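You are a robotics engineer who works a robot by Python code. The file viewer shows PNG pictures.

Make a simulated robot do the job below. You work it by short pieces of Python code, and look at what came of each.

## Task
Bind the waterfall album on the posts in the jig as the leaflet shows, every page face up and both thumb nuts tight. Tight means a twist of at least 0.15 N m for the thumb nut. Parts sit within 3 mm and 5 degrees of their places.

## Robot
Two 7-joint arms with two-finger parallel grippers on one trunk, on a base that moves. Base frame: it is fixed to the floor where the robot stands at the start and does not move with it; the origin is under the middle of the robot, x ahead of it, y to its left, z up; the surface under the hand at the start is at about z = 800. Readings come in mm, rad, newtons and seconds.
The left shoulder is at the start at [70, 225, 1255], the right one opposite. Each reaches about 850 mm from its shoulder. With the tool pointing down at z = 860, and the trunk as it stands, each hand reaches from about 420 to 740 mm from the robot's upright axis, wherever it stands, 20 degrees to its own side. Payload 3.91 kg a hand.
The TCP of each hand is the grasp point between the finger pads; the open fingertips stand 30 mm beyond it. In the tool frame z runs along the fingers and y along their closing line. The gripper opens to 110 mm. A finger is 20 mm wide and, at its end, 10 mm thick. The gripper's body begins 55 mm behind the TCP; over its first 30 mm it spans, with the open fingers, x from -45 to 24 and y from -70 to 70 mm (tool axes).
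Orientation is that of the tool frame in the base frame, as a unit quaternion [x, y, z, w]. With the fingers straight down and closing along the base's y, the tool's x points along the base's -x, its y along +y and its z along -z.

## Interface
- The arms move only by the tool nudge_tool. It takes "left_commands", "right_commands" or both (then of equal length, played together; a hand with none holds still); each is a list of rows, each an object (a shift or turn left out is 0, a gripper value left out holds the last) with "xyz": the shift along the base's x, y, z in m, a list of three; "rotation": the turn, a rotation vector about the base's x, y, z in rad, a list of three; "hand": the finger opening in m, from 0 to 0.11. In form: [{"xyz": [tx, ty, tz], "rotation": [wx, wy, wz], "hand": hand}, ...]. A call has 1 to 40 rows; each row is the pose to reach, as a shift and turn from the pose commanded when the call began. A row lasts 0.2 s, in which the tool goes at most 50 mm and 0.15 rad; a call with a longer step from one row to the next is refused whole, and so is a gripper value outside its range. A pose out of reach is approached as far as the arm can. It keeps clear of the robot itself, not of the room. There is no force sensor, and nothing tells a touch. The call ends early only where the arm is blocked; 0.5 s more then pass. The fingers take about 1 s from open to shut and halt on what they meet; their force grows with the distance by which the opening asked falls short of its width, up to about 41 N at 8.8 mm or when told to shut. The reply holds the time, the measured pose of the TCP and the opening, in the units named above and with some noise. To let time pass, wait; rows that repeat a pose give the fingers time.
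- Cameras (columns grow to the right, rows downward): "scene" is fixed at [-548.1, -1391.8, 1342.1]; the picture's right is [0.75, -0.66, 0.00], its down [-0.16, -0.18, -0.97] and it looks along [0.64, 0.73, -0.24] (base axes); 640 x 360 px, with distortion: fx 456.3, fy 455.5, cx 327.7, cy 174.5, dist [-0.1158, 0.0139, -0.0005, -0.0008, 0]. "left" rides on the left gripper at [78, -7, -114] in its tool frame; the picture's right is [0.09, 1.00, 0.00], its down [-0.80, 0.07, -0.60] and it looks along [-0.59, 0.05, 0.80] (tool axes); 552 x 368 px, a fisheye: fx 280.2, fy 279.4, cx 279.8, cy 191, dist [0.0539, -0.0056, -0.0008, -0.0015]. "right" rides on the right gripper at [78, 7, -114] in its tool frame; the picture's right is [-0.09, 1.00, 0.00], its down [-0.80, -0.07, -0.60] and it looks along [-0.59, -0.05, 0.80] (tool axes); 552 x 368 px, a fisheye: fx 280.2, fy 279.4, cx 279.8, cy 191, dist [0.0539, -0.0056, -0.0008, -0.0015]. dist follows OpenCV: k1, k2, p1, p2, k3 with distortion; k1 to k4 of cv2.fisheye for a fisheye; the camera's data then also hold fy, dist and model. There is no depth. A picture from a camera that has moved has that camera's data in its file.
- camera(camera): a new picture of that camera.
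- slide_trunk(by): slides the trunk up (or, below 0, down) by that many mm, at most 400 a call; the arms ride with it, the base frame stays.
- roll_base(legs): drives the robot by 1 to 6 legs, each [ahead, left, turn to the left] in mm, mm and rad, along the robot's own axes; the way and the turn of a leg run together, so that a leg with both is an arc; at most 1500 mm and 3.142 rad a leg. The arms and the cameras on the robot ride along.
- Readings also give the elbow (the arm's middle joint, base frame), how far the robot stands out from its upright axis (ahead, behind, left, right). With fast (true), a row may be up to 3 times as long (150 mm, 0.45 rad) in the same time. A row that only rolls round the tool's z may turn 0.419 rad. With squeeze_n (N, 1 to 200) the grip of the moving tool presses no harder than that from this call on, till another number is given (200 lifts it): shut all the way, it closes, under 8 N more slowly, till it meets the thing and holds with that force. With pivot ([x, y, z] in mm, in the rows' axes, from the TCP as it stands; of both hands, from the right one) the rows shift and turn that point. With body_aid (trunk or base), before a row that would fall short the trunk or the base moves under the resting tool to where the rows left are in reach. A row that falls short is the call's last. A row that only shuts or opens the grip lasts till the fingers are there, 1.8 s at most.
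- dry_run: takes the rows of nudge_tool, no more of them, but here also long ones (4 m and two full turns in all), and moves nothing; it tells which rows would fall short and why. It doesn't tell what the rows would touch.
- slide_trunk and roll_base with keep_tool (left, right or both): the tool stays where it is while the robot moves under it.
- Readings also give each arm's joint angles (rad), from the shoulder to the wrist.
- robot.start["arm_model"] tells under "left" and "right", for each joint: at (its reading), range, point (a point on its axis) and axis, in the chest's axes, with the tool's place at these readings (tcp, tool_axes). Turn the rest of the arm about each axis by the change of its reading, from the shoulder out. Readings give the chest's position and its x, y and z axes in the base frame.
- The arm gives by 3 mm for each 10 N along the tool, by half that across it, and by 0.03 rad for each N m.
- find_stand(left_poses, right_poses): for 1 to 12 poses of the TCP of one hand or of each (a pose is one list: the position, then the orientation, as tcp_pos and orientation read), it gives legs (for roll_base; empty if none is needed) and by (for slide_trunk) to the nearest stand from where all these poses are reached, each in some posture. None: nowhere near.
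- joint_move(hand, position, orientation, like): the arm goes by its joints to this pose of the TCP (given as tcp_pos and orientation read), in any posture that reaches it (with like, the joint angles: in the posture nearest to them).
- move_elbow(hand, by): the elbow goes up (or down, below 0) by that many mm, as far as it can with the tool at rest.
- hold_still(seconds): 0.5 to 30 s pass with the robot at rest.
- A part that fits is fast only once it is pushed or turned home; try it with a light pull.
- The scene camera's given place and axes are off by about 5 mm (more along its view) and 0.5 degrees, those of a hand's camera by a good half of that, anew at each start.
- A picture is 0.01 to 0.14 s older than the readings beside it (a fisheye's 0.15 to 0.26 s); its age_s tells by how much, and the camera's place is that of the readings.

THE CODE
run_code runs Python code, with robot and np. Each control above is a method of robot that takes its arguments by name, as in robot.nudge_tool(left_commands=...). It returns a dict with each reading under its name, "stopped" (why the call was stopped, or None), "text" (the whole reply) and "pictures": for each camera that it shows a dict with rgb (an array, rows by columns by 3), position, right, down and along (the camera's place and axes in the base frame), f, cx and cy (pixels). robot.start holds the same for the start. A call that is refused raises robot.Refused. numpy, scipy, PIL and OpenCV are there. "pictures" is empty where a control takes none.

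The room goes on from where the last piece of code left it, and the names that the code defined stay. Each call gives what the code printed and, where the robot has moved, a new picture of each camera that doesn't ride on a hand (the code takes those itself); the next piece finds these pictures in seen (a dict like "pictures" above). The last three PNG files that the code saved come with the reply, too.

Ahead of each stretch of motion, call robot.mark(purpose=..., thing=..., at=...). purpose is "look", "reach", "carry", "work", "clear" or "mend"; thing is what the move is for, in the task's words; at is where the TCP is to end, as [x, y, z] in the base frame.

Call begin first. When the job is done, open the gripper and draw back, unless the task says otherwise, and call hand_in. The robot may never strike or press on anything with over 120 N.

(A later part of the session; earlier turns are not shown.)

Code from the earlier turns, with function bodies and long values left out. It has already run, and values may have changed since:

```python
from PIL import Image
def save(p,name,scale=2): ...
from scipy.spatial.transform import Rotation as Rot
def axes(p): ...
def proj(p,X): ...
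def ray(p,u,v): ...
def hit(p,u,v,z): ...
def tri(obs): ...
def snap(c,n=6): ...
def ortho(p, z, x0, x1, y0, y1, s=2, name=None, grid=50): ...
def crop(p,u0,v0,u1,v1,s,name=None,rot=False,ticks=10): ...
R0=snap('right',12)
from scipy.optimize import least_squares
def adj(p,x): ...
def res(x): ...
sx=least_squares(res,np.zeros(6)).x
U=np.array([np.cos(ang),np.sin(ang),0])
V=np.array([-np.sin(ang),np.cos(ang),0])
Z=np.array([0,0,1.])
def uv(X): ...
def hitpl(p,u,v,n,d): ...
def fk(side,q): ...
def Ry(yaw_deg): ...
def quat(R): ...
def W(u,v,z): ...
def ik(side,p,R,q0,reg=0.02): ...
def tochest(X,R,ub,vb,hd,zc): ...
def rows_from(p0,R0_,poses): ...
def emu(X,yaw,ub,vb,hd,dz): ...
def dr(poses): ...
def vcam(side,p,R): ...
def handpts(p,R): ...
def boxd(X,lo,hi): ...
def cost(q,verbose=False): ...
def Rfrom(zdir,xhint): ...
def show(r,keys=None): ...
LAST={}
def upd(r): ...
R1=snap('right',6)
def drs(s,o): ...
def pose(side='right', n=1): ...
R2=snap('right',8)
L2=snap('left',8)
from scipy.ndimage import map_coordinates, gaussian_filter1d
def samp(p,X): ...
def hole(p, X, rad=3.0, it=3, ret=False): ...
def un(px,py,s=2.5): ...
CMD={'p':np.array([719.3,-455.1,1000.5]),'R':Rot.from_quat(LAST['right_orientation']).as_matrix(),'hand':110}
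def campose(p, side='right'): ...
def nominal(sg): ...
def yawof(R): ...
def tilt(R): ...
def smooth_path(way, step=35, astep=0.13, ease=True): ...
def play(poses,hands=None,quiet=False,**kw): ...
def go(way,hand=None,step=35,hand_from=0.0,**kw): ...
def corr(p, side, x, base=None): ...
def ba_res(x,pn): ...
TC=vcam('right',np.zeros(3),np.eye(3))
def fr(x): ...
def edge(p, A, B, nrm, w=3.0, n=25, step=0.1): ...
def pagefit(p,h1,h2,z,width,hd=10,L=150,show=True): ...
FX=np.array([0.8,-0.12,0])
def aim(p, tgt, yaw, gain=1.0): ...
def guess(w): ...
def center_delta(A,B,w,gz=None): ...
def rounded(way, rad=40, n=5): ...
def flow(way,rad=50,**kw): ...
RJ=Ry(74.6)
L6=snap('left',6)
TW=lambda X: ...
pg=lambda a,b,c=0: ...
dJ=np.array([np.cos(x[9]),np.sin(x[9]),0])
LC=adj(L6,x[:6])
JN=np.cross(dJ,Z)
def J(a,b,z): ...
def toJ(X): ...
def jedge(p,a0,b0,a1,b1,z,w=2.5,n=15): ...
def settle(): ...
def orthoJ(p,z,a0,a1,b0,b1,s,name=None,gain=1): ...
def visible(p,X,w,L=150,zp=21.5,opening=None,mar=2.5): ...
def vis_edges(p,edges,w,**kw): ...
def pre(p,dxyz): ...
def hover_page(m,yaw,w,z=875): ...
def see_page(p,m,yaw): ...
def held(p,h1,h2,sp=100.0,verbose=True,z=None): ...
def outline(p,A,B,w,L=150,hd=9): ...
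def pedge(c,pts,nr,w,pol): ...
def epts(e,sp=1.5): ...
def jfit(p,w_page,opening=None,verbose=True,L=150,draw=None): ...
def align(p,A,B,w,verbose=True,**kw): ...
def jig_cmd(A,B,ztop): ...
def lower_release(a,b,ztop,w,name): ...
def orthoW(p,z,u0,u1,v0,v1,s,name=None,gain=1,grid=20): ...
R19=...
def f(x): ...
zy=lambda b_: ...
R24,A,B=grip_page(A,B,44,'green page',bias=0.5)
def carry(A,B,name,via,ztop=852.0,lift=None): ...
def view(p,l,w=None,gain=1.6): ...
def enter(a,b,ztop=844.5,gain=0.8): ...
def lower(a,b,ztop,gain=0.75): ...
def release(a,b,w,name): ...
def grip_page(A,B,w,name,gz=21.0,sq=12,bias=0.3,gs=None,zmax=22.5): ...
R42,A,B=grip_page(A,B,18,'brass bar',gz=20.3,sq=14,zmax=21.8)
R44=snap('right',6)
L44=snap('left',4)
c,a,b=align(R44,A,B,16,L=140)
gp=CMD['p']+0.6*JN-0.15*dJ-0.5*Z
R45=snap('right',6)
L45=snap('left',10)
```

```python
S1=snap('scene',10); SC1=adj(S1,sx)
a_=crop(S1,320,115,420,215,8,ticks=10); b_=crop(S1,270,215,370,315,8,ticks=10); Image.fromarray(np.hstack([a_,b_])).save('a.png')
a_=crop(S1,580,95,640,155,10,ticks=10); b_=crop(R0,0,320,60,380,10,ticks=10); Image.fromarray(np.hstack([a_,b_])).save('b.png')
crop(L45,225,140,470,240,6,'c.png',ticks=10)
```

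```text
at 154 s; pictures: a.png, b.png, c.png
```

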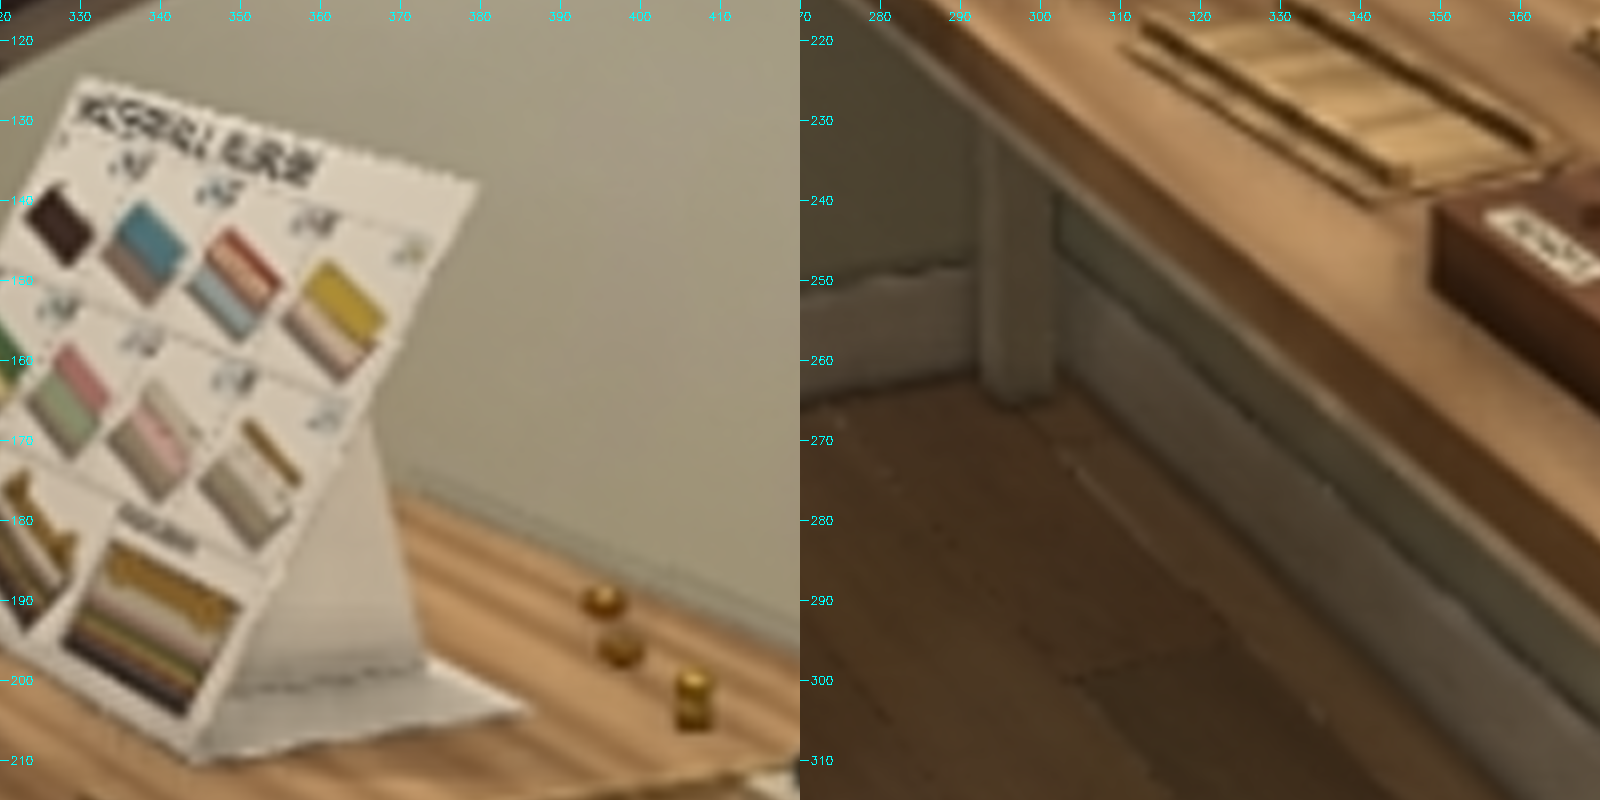

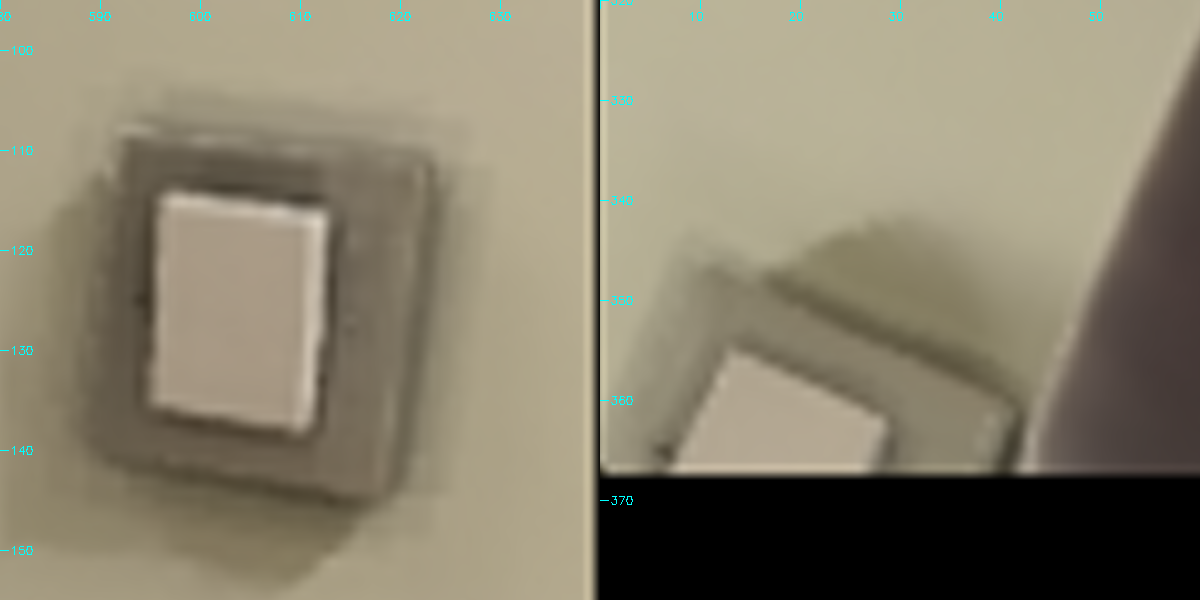

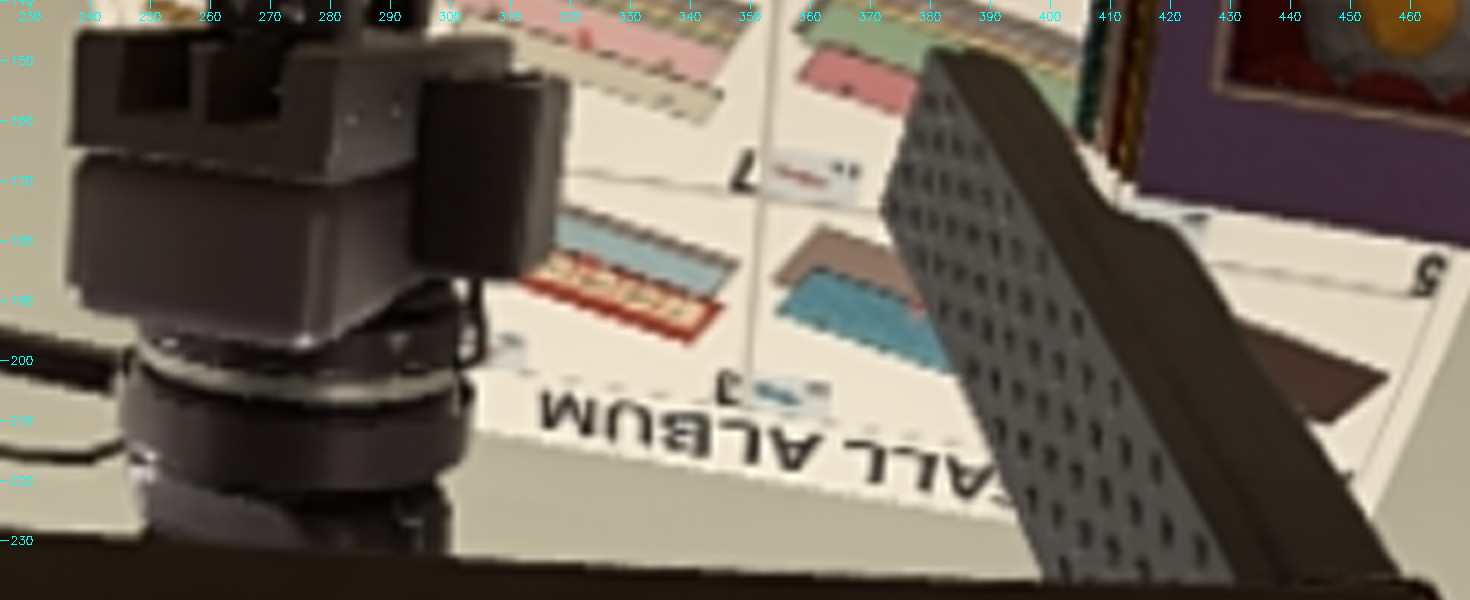

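```python
L2c=adj(L2,np.r_[np.array([1.66,-2.61,2.84])/1000,0.85,-7.46,5.28])
X,e=tri([(SC1,380,138),(L2c,253,203.8)]); print('leaflet top right',uv(X),e); LTR=X
X,e=tri([(SC1,330,124.3),(L2c,470-16.5,250-23)]); print('leaflet top left (rough)',uv(X),e)
X,e=tri([(SC1,344,210.3),(L2c,226.5,68)]); print('leaflet bottom right',uv(X),e)
print('skirting',[uv(hit(SC1,*q,0)) for q in [(305,265),(325,286),(349,313)]],[uv(hit(SC1,u/3,v/3,0)) for u,v in [(1100,1000)]])
for a_,b_ in [((610,138.5),(13.3,354.7)),((595,135.5),(29,362))]:
    X,e=tri([(SC1,*a_),(R0,*b_)]); print('switch rocker',uv(X),e)
X,e=tri([(SC1,590,141),(R0,42,360.5)]); print('plate',uv(X),e)
print('card top',uv(hitpl(L2c,412.5,172,U,452)))
# arm model for the forward stand
def chest_now(): return np.array(LAST['chest position'])
qn=np.array(LAST['right_joint angles'])
def leaf_d(P):
    # distance of points to the leaflet panel
    a=W(614,-57,800); b=LTR-a; b=b-V*(b@V); out=[]
    for X in P:
        s_=np.clip((X-a)@b/(b@b),0,1); v_=np.clip((X-a)@V,0,350); out.append(np.linalg.norm(X-(a+b*s_+V*v_)))
    return np.array(out)
for leg in [(110,-50),(130,-60),(100,-100)]:
    ch=chest_now()+[leg[0],leg[1],0]
    for nm,(u,v,z,y) in {'A':(892,-8,832,74.6),'B':(929,65,832,-15.4)}.items():
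        for q3 in (-2.2,-1.8):
            q0=np.array([1.55,0.5,q3,1.0,-1.0,0.2,0.8 if y>0 else 2.2]); q,e,er=ik('right',W(u,v,z)-ch,Ry(y),q0,reg=0.05); p,R,pts,_=fk('right',q); pts=pts+ch
            P=[pts[3]+(pts[4]-pts[3])*t for t in np.linspace(0,1,15)]+[pts[2]+(pts[3]-pts[2])*t for t in np.linspace(0,1,8)]+[pts[5]]
            print(leg,nm,q,round(e,1),'elbow',uv(pts[3]).round(),'j5',uv(pts[4]).round(),'axis-leaflet',leaf_d(P).min().round())
```

```text
leaflet top right [ 756.94  -66.02 1068.86] [array([-0.15, -0.57]), array([-0.14, -0.98])]
leaflet top left (rough) [ 765.1   362.08 1059.47] [array([0.69, 1.45]), array([0.56, 3.65])]
leaflet bottom right [608.66 -63.28 805.34] [array([ 0.15, -0.66]), array([-0.38, -1.49])]
skirting [array([ 955.23, 1132.67,    0.  ]), array([945.55, 800.64,   0.  ]), array([926.19, 457.  ,   0.  ])] [array([911.7 , 242.34,   0.  ])]
switch rocker [ 972.73 -825.92 1168.05] [array([ 0.2 , -0.94]), array([ 0.35, -1.06])]
switch rocker [ 973.6  -782.02 1168.49] [array([ 0.14, -0.67]), array([ 0.25, -0.81])]
plate [ 985.41 -762.07 1151.01] [array([ 0.26, -1.13]), array([ 0.42, -1.38])]
card top [452.   216.52 927.73]
(110, -50) A [ 1.45  0.29 -2.16  1.1  -0.95  0.16  1.17] 0.0 elbow [ 747. -199. 1256.] j5 [ 881.   -3. 1096.] axis-leaflet 113.0
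(110, -50) A [ 1.36  0.33 -1.98  1.06 -1.06  0.05  1.06] 0.0 elbow [ 743. -210. 1235.] j5 [ 889.   -6. 1097.] axis-leaflet 113.0
(110, -50) B [ 1.37 -0.08 -2.33  0.57 -0.94  0.47  2.73] 0.0 elbow [ 719.  -94. 1229.] j5 [ 898.   79. 1089.] axis-leaflet 103.0
(110, -50) B [ 1.32 -0.09 -2.19  0.48 -1.04  0.38  2.59] 0.0 elbow [ 714.  -92. 1218.] j5 [ 905.   80. 1091.] axis-leaflet 101.0
(130, -60) A [ 1.46  0.31 -2.16  1.21 -0.94  0.11  1.23] 0.0 elbow [ 770. -210. 1260.] j5 [ 884.   -5. 1096.] axis-leaflet 120.0
(130, -60) A [ 1.37  0.36 -1.98  1.17 -1.05  0.01  1.13] 0.0 elbow [ 766. -222. 1237.] j5 [ 891.   -8. 1097.] axis-leaflet 121.0
(130, -60) B [ 1.39 -0.01 -2.21  0.73 -0.98  0.33  2.74] 0.0 elbow [ 749. -116. 1236.] j5 [ 907.   75. 1093.] axis-leaflet 119.0
(130, -60) B [ 1.32  0.   -2.02  0.65 -1.09  0.19  2.59] 0.0 elbow [ 747. -120. 1221.] j5 [ 917.   72. 1096.] axis-leaflet 116.0
(100, -100) A [ 1.42  0.14 -2.16  0.97 -0.97  0.21  1.21] 0.0 elbow [ 745. -204. 1248.] j5 [ 878.   -2. 1095.] axis-leaflet 108.0
(100, -100) A [ 1.35  0.17 -1.98  0.92 -1.08  0.08  1.09] 0.0 elbow [ 742. -213. 1229.] j5 [ 886.   -5. 1097.] axis-leaflet 110.0
(100, -100) B [ 1.27 -0.3  -2.57  0.27 -0.88  0.7   2.83] 2.3 elbow [ 684.  -93. 1202.] j5 [ 879.   76. 1080.] axis-leaflet 74.0
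(100, -100) B [ 1.27 -0.3  -2.57  0.27 -0.88  0.7   2.83] 2.3 elbow [ 684.  -93. 1202.] j5 [ 879.   76. 1080.] axis-leaflet 74.0
at 154 s; pictures: none, as the robot has not moved
```

```python
LEG=np.array([130.,-90.,0]); BASE0=np.array(LAST['chest position']); print(uv(LEG))
nA=W(892,-8,0)
robot.mark(purpose='reach',thing='thumb nut',at=(nA+Z*832).tolist())
c0=uv(CMD['p'])
flow([(W(c0[0],c0[1],905),CMD['R']),(W(540,-150,920),RJ),(W(743,-170,920),RJ)],rad=50,hand=42,hand_from=0.2,step=45)
before=pose()
def roll(leg):
    p0_,R0_=pose(); r=upd(robot.roll_base(legs=[[float(leg[0]),float(leg[1]),0.0]])); p1,R1_=pose()
    print('stopped',r['stopped'],'t',r['clock'],'moved',p1-p0_,'base',r['robot x, y, heading'],'chest',r['chest position'],r['chest axes'][0],'tcp',uv(p1),'yaw',yawof(R1_),'left',uv(np.array(r['left_tcp_pos'])))
    CMD['p']=CMD['p']+(p1-p0_)*[1,1,0]; CMD['R']=Rot.from_euler('z',yawof(R1_)-yawof(R0_),degrees=True).as_matrix()@CMD['R']
    return r
r=roll(LEG); settle()
R46=snap('right',4); crop(R46,60,0,500,260,3,'a.png',ticks=20); L46=snap('left',3); crop(L46,0,0,552,260,2,'b.png',rot=True)
way=[(W(892,-60,905),RJ),(W(892,-8,868),RJ),(W(892,-8,830),RJ)]
print(robot.dry_run(right_commands=rows_from(CMD['p'],CMD['R'],way))['text'])
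```

```text
[149.23 -52.25   0.  ]
t 158.0 tcp uv [ 741.64 -170.99  921.2 ] err [-1.36 -0.99  1.2 ] yaw 74.63 tilt [2. 3.] open 42.6 q [ 1.66  0.96 -2.09  1.67 -1.11  0.01  0.96] chest 1306.1
stopped None t 160.0 moved [131.6 -91.    1. ] base [335.9, -138.9, -0.003] chest [335.7, -141.1, 1306.3] [1.0, -0.003, -0.0025] tcp [ 892.68 -223.78  922.2 ] yaw 74.6343001211954 left [485.89  94.73 925.3 ]
every row is in reach
at 161 s; pictures: scene, a.png, b.png
```

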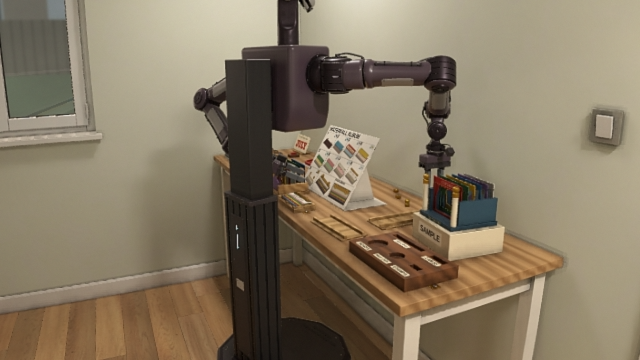

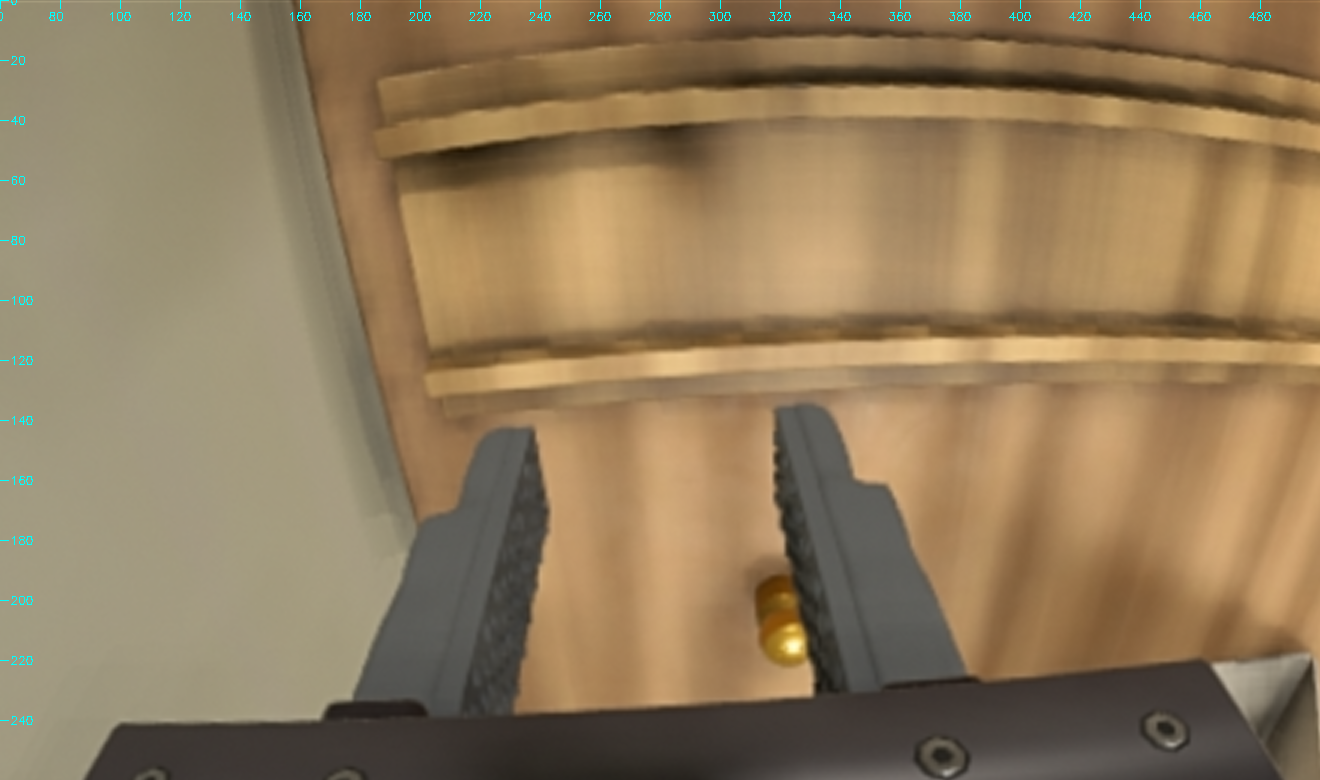

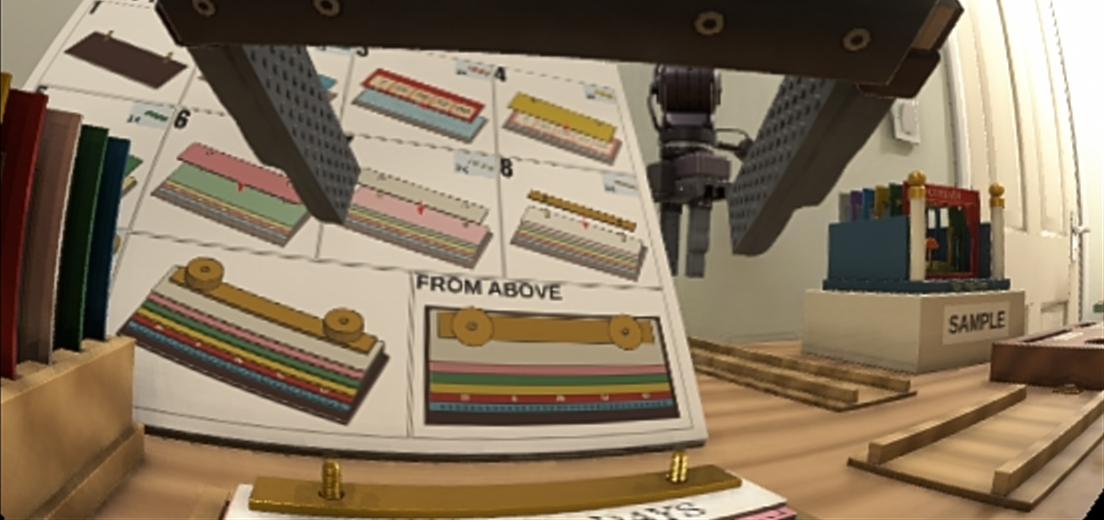

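```python
L46=snap('left',10); crop(L46,200,0,500,140,5,'b.png',rot=True)
robot.mark(purpose='reach',thing='thumb nut',at=(nA+Z*832).tolist())
flow([(W(892,-25,900),RJ),(W(892,-8,865),RJ)],rad=35,step=40); settle()
R47=snap('right',10); crop(R47,190,90,350,245,7,'a.png',ticks=10)
```

```text
t 163.3 tcp uv [889.9  -10.35 867.3 ] err [-2.1  -2.35  2.3 ] yaw 74.63 tilt [1. 4.] open 42.6 q [ 1.46  0.32 -2.01  1.28 -1.08  0.03  1.25] chest 1303.7
at 164 s; pictures: scene, b.png, a.png
```

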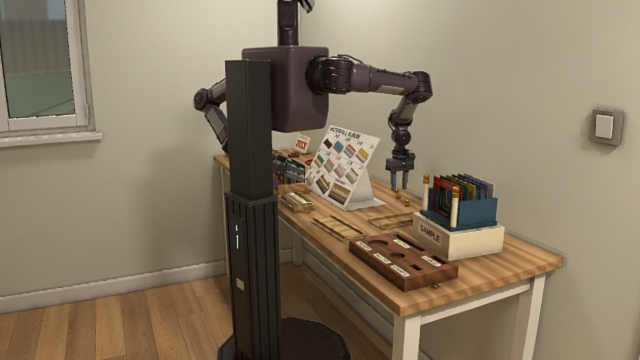

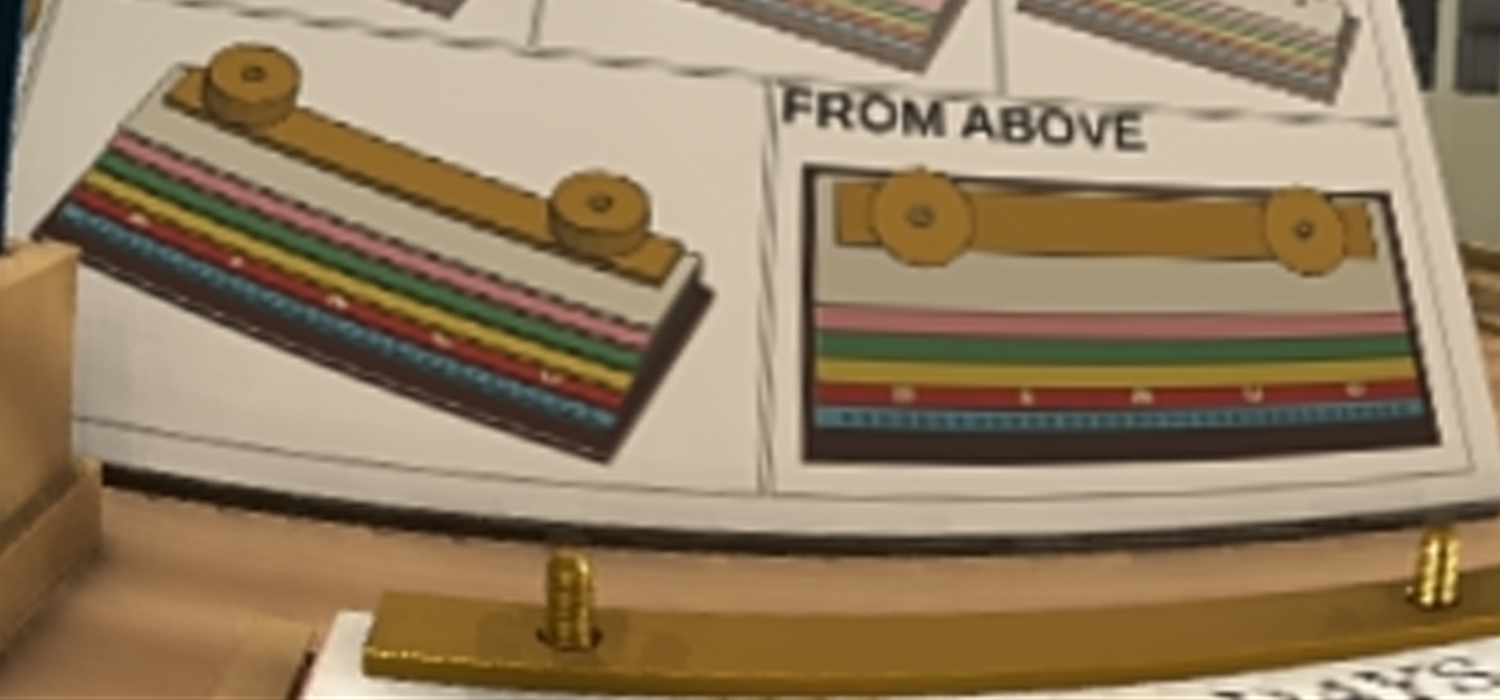

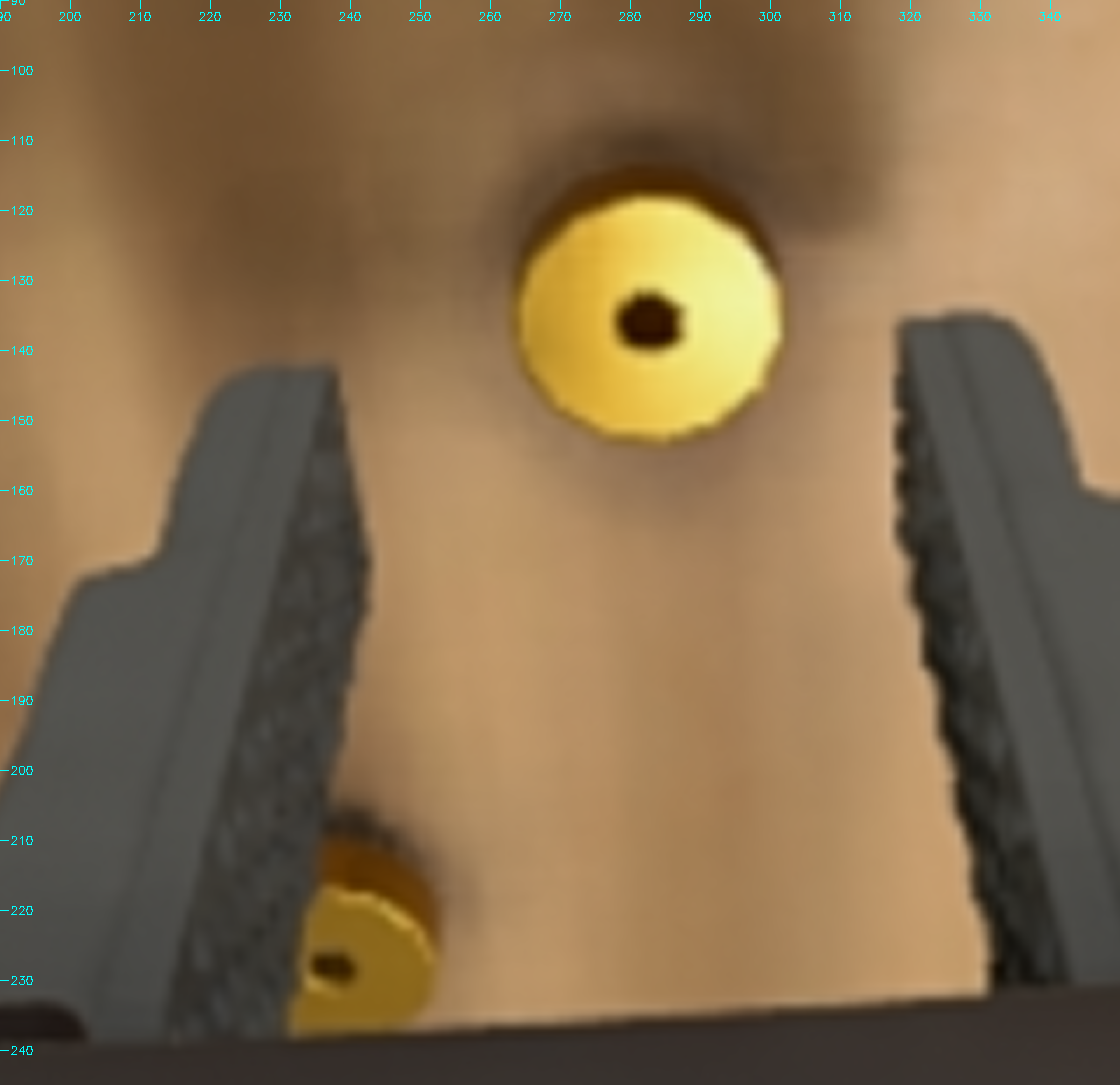

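```python
def circle(p,X,rad,w=2.0,angs=None,pol=0,it=3):
    X=np.array(X,float); th=np.radians(np.arange(0,360,4) if angs is None else angs)
    for k in range(it):
        D=np.stack([np.cos(th),np.sin(th),0*th],-1); g=np.arange(-w,w+1e-6,0.05)
        I=samp(p,X+(rad+g)[None,:,None]*D[:,None,:]); Gd=gaussian_filter1d(I,4,axis=1,order=1,mode='nearest')
        G=np.linalg.norm(Gd,axis=-1) if pol==0 else Gd.mean(-1)*pol
        rr_=rad+g[G.argmax(1)]; wt=G.max(1).clip(0)
        s=least_squares(lambda x:(x[2]+x[0]*D[:,0]+x[1]*D[:,1]-rr_)*np.sqrt(wt/wt.mean()),[0,0,rad],loss='cauchy',f_scale=0.15)
        X[:2]+=s.x[:2]; rad=s.x[2]; w=max(0.8,w*0.6)
    return X,rad,np.median(np.abs(s.fun))
def tcam(p): q=dict(TC); q['rgb']=p['rgb']; return q
t,R=campose(R47); print(uv(t))
q=tcam(R47)
for zt in (50,52,54,56):
    X,rad,e=circle(q,hit(q,282.8,135.9,zt),12,pol=-1); Xh,rh,eh=circle(q,X,3,w=1.2,pol=1)
    # bottom rim: near side
    for h in (6,8,10,12): pass
    hb=least_squares(lambda h:proj(q,X+[rad,0,h[0]])[1]-113.7,[8]).x
    print(zt,'world z',round(t[2]-zt,1),X,round(2*rad,2),round(e,3),'hole',Xh,round(2*rh,2),'height',hb)
print('nut B',uv(hit(R47,237.5,228.2,813)),'nut A',uv(hit(R47,282.8,135.9,813)))
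print('finial base earlier',uv(hit(R46,319.5,199,803.3)),uv(hit(R2,*un(744,466),803.3)))
```

```text
[890.95  -9.95 866.52]
50 world z 816.5 [ 0.44  2.15 50.  ] 23.87 0.095 hole [ 0.35  1.96 50.  ] 5.88 height [8.8]
52 world z 814.5 [-0.49  2.1  52.  ] 24.17 0.107 hole [-0.6  1.9 52. ] 5.95 height [8.87]
54 world z 812.5 [-1.44  2.04 54.  ] 24.47 0.101 hole [-1.54  1.83 54.  ] 6.03 height [8.96]
56 world z 810.5 [-2.38  1.98 56.  ] 24.76 0.102 hole [-2.49  1.78 56.  ] 6.1 height [9.07]
nut B [933.55  72.01 813.  ] nut A [888.9   -8.61 813.  ]
finial base earlier [ 861.06 -114.58  803.3 ] [ 860.27 -116.    803.3 ]
at 164 s; pictures: none, as the robot has not moved
```

```python
# table back edge seen from several places
rowsA=[];
for nm,p,v0,v1 in [('R1',R1,-300,-200),('R2',R2,-320,-200),('R19',R19,-300,-220),('R24',R24,-300,-230),('R46',R46,-280,-180),('R47',R47,-70,10)]:
    pts=np.array([W(981,v,805) for v in np.linspace(v0,v1,25)]); g=np.arange(-8,8,0.1); I=samp(p,pts[:,None,:]+g[None,:,None]*U)
    D=gaussian_filter1d(I[...,0]-I[...,1]*1.0,5,axis=1,order=1); u_=981+np.median(g[D.argmin(1)]); c_=uv(np.array(p['position'])); k=(u_-c_[0])/(c_[2]-805)
    print(nm,round(u_,2),'slope',round(k,2)); rowsA.append((k,u_))
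k,u_=np.array(rowsA).T; co=np.polyfit(k[:5],u_[:5],1); print('table z',805+co[0],'edge u',co[1])
# jig's foot in the left camera
for col in (230,280,330):
    prof=L6['rgb'][8:45,col-2:col+3].mean((1,2)); i=np.argmin(np.gradient(prof)[:22]); 
    print(col,8+i,toJ(hitpl(LC,col,8+i,JN,J(-67.3,0,0)@JN)))
```

```text
R1 980.7 slope 1.23
R2 979.9 slope 0.56
R19 981.4 slope 0.46
R24 979.4 slope 0.53
R46 980.4 slope 0.41
R47 980.7 slope 0.55
table z 805.3176288646094 edge u 980.1573820081192
230 22 [-67.3   12.58 804.43]
280 14 [-67.3   62.25 800.97]
330 11 [-67.3  106.24 799.79]
at 164 s; pictures: none, as the robot has not moved
```

```python
def nut_in_tool(p,z0,px=None,dia=24.0,angs=None,verbose=True):
    q=tcam(p); z=z0; X=np.array([FX[0],FX[1],z]) if px is None else hit(q,*px,z)
    for k in range(2):
        X,rad,e=circle(q,X,dia/2,w=2.5 if k==0 else 1.0,angs=angs,pol=0 if k else -1); px=proj(q,X); z=-114+(z+114)*dia/2/rad; X=hit(q,*px,z)
    Xh,rh,eh=circle(q,X,3,w=1.0,pol=1)
    if verbose: print('nut top in tool',X,'fit',round(e,3),'hole',Xh,round(2*rh,2),'px',px)
    return X,Xh
NZ=19.0
dl=CMD['R']@(np.array([-0.25,2.0,51.5])-[FX[0],FX[1],NZ]); gp=CMD['p']+dl
robot.mark(purpose='reach',thing='thumb nut',at=gp.tolist())
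go([(gp+Z*14,CMD['R']),(gp,CMD['R'])],hand=36,step=14); settle()
R48=snap('right',8); crop(R48,220,110,340,210,9,'a.png',ticks=10); X,Xh=nut_in_tool(R48,NZ)
```

```text
t 165.1 tcp uv [886.72  -8.22 835.5 ] err [-3.16 -1.27  3.  ] yaw 74.56 tilt [-2.  1.] open 36.5 q [ 1.4   0.28 -2.03  1.2  -1.04  0.02  1.23] chest 1303.7
nut top in tool [ 4.04 -0.87 15.97] fit 0.138 hole [ 3.68 -0.62 15.97] 5.63 px [277.18 157.54]
at 166 s; pictures: scene, a.png
```

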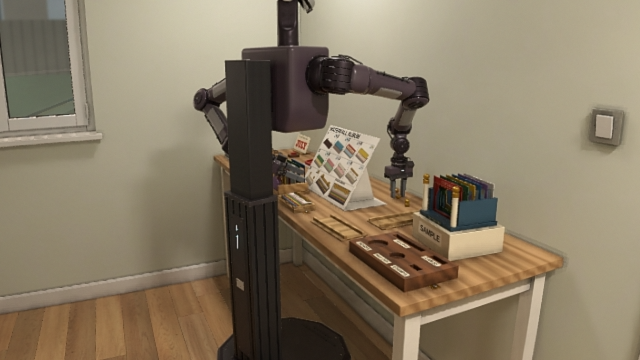

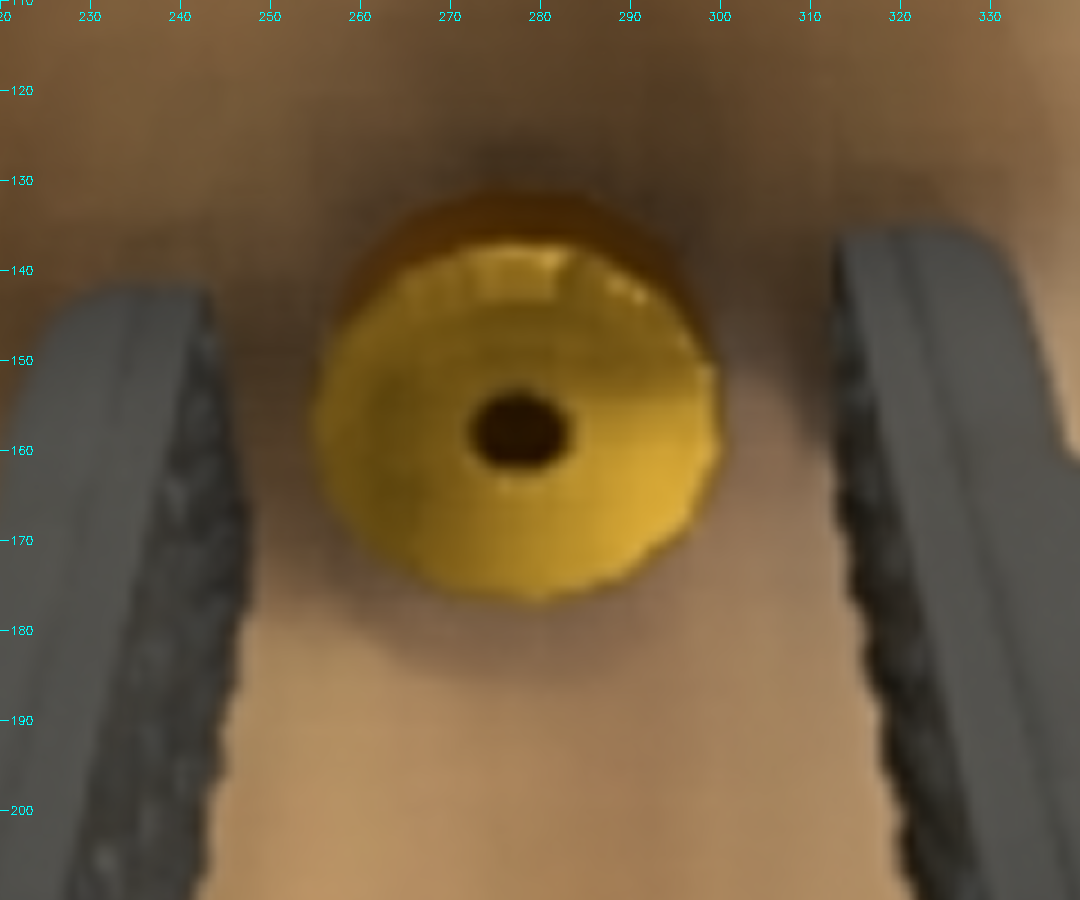

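```python
gp=CMD['p']-Z*1.5+CMD['R']@np.array([0.3,-0.4,0])
play([(gp,CMD['R'])]*2,hands=[None,0],squeeze_n=20); CMD['hand']=0
R49=snap('right',10); crop(R49,220,110,340,210,9,'a.png',ticks=10)
q=tcam(R49)
for zt in (17,19,21):
    X,rad,e=circle(q,hit(q,278.5,158,zt),12,w=1.5,angs=np.r_[np.arange(-50,51,4),np.arange(130,231,4)],pol=-1); Xh,rh,eh=circle(q,X,3,w=1.2,pol=1); print(zt,X,round(2*rad,2),e,Xh,2*rh)
```

```text
t 166.9 tcp uv [887.33  -8.16 832.7 ] err [-2.95 -0.91  1.7 ] yaw 74.63 tilt [0. 0.] open 23.9 q [ 1.4   0.28 -2.03  1.19 -1.03  0.02  1.22] chest 1303.7
17 [ 2.71 -0.01 17.  ] 24.38 0.10293434773204668 [ 2.15 -0.04 17.  ] 5.781341075655319
19 [ 1.56 -0.15 19.  ] 24.76 0.10842769450186991 [ 1.   -0.14 19.  ] 5.869840793596078
21 [ 0.42 -0.24 21.  ] 25.12 0.10895256267436537 [-0.16 -0.25 21.  ] 5.959626699581119
at 167 s; pictures: scene, a.png
```

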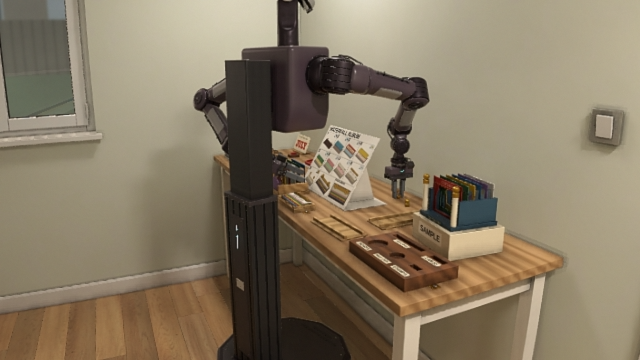

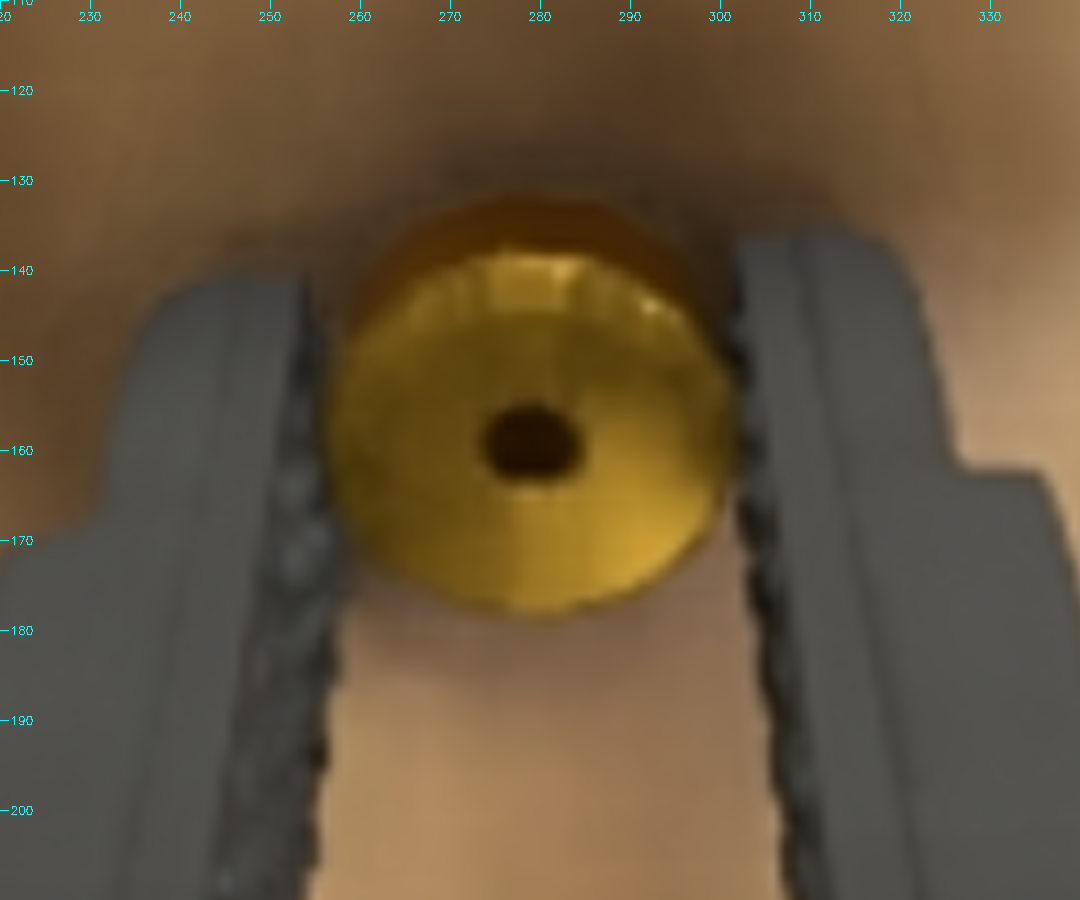

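```python
def yaw_path(P,yaws,step=40,astep=0.14):
    # polyline P with a yaw (deg, unwrapped) at each point; rounded, eased
    way=[]
    for i in range(len(P)-1):
        n=max(1,int(abs(yaws[i+1]-yaws[i])/60)+1)
        for k in range(n): way.append((P[i]+(P[i+1]-P[i])*k/n,Ry(yaws[i]+(yaws[i+1]-yaws[i])*k/n)))
    way.append((P[-1],Ry(yaws[-1]))); way=rounded(way,35)
    L=sum(max(np.linalg.norm(b[0]-a[0]),Rot.from_matrix(b[1]@a[1].T).magnitude()*step/astep) for a,b in zip(way,way[1:]))
    return smooth_path(way,step,astep,ease=L/step*1.3<39)
def play_long(poses,yaws=None,hands=None,**kw):
    # rows with the turn about z unwrapped past half a turn
    rows=[]; prev=CMD['R']; acc=0.0
    for p_,R_ in poses:
        acc+=Rot.from_matrix(R_@prev.T).as_rotvec()[2]; prev=R_
        rv=Rot.from_matrix(R_@CMD['R'].T).as_rotvec()
        if abs(acc)>3.0:
            rv=np.array([0,0,acc])
        rows.append({'xyz':((p_-CMD['p'])/1000).tolist(),'rotation':rv.tolist()})
    if hands is not None:
        for r_,h in zip(rows,hands):
            if h is not None: r_['hand']=float(h)/1000
    if kw.pop('dry',False): return robot.dry_run(right_commands=rows)['text']
    r=upd(robot.nudge_tool(right_commands=rows,**kw)); CMD['p'],CMD['R']=poses[-1][0].copy(),poses[-1][1].copy(); t,R=pose()
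    if r['stopped']: print('STOPPED',r['stopped'],r['text'])
    print('t',r['clock'],'tcp uv',uv(t),'err',uv(t-CMD['p']),'yaw',round(yawof(R),2),'tilt',tilt(R).round(),'open',r['right_opening'],'q',np.array(r['right_joint angles']))
    return r
robot.mark(purpose='carry',thing='thumb nut',at=J(0,100,876).tolist())
c0=uv(CMD['p'])
flow([(W(c0[0],c0[1],900),RJ),(W(880,-222,915),RJ)],rad=45,step=42)
r=roll(-LEG)
print(LAST['chest position'],BASE0)
CMD['R']=Ry(yawof(CMD['R']))
ps=yaw_path([CMD['p'],W(540,-150,915),J(0,100,905),J(0,100,888)],[yawof(CMD['R']),195,335,344.6]); print(len(ps))
print(play_long(ps,dry=True))
R50=snap('right',4); crop(R50,220,110,340,210,6,'a.png',ticks=10)
```

```text
t 169.8 tcp uv [ 879.13 -222.43  914.1 ] err [-0.87 -0.43 -0.9 ] yaw 74.63 tilt [0. 0.] open 23.9 q [ 1.63  0.98 -2.08  1.71 -1.11 -0.03  0.98] chest 1308.2
stopped None t 171.7 moved [-131.4   88.2    0.9] base [205.2, -53.2, -0.004] chest [204.7, -51.1, 1306.3] [1.0, -0.0046, -0.0011] tcp [ 729.03 -172.29  915.  ] yaw 74.63400426164253 left [336.47 146.51 925.5 ]
[204.7, -51.1, 1306.3] [ 203.1  -48.1 1301.2]
34
every row is in reach
at 172 s; pictures: scene, a.png
```

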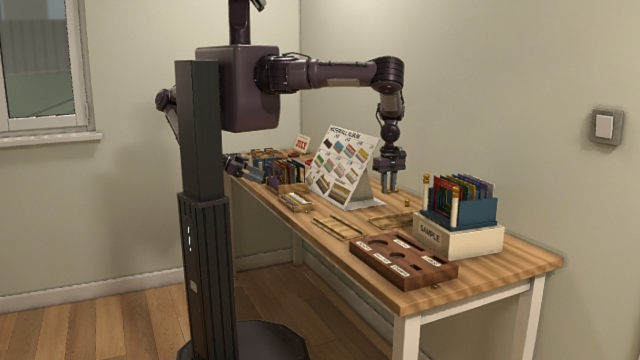

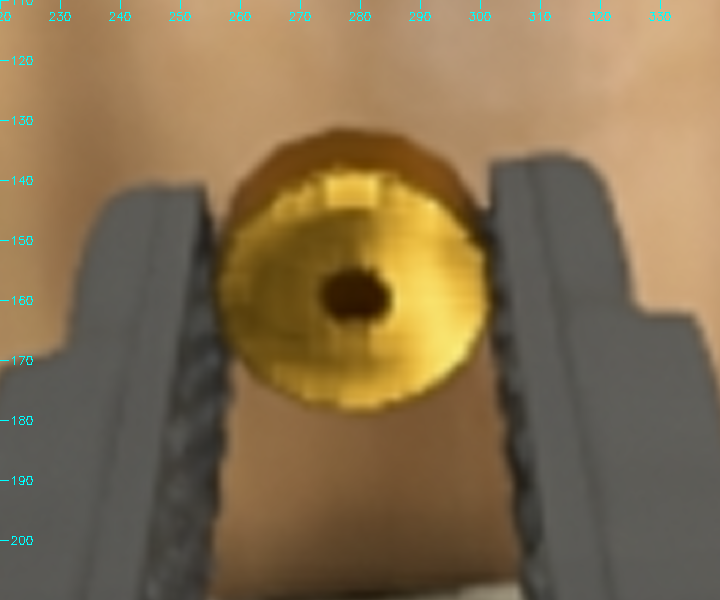

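```python
ps=yaw_path([CMD['p'],W(540,-150,915),J(0,100,903),J(0,100,882)],[yawof(CMD['R']),195,337,344.6])
robot.mark(purpose='carry',thing='thumb nut',at=J(0,100,876).tolist())
play_long(ps); settle()
R51=snap('right',10); L51=snap('left',10)
crop(R51,60,0,552,245,3,'a.png',ticks=20); crop(L51,225,50,375,115,10,'b.png',ticks=5)
```

```text
t 179.1 tcp uv [502.75 134.44 882.3 ] err [-0.14  0.83  0.3 ] yaw -15.29 tilt [1. 4.] open 23.9 q [ 1.6  -0.08 -2.15  1.76 -0.99 -0.08 -2.64]
at 180 s; pictures: scene, a.png, b.png
```

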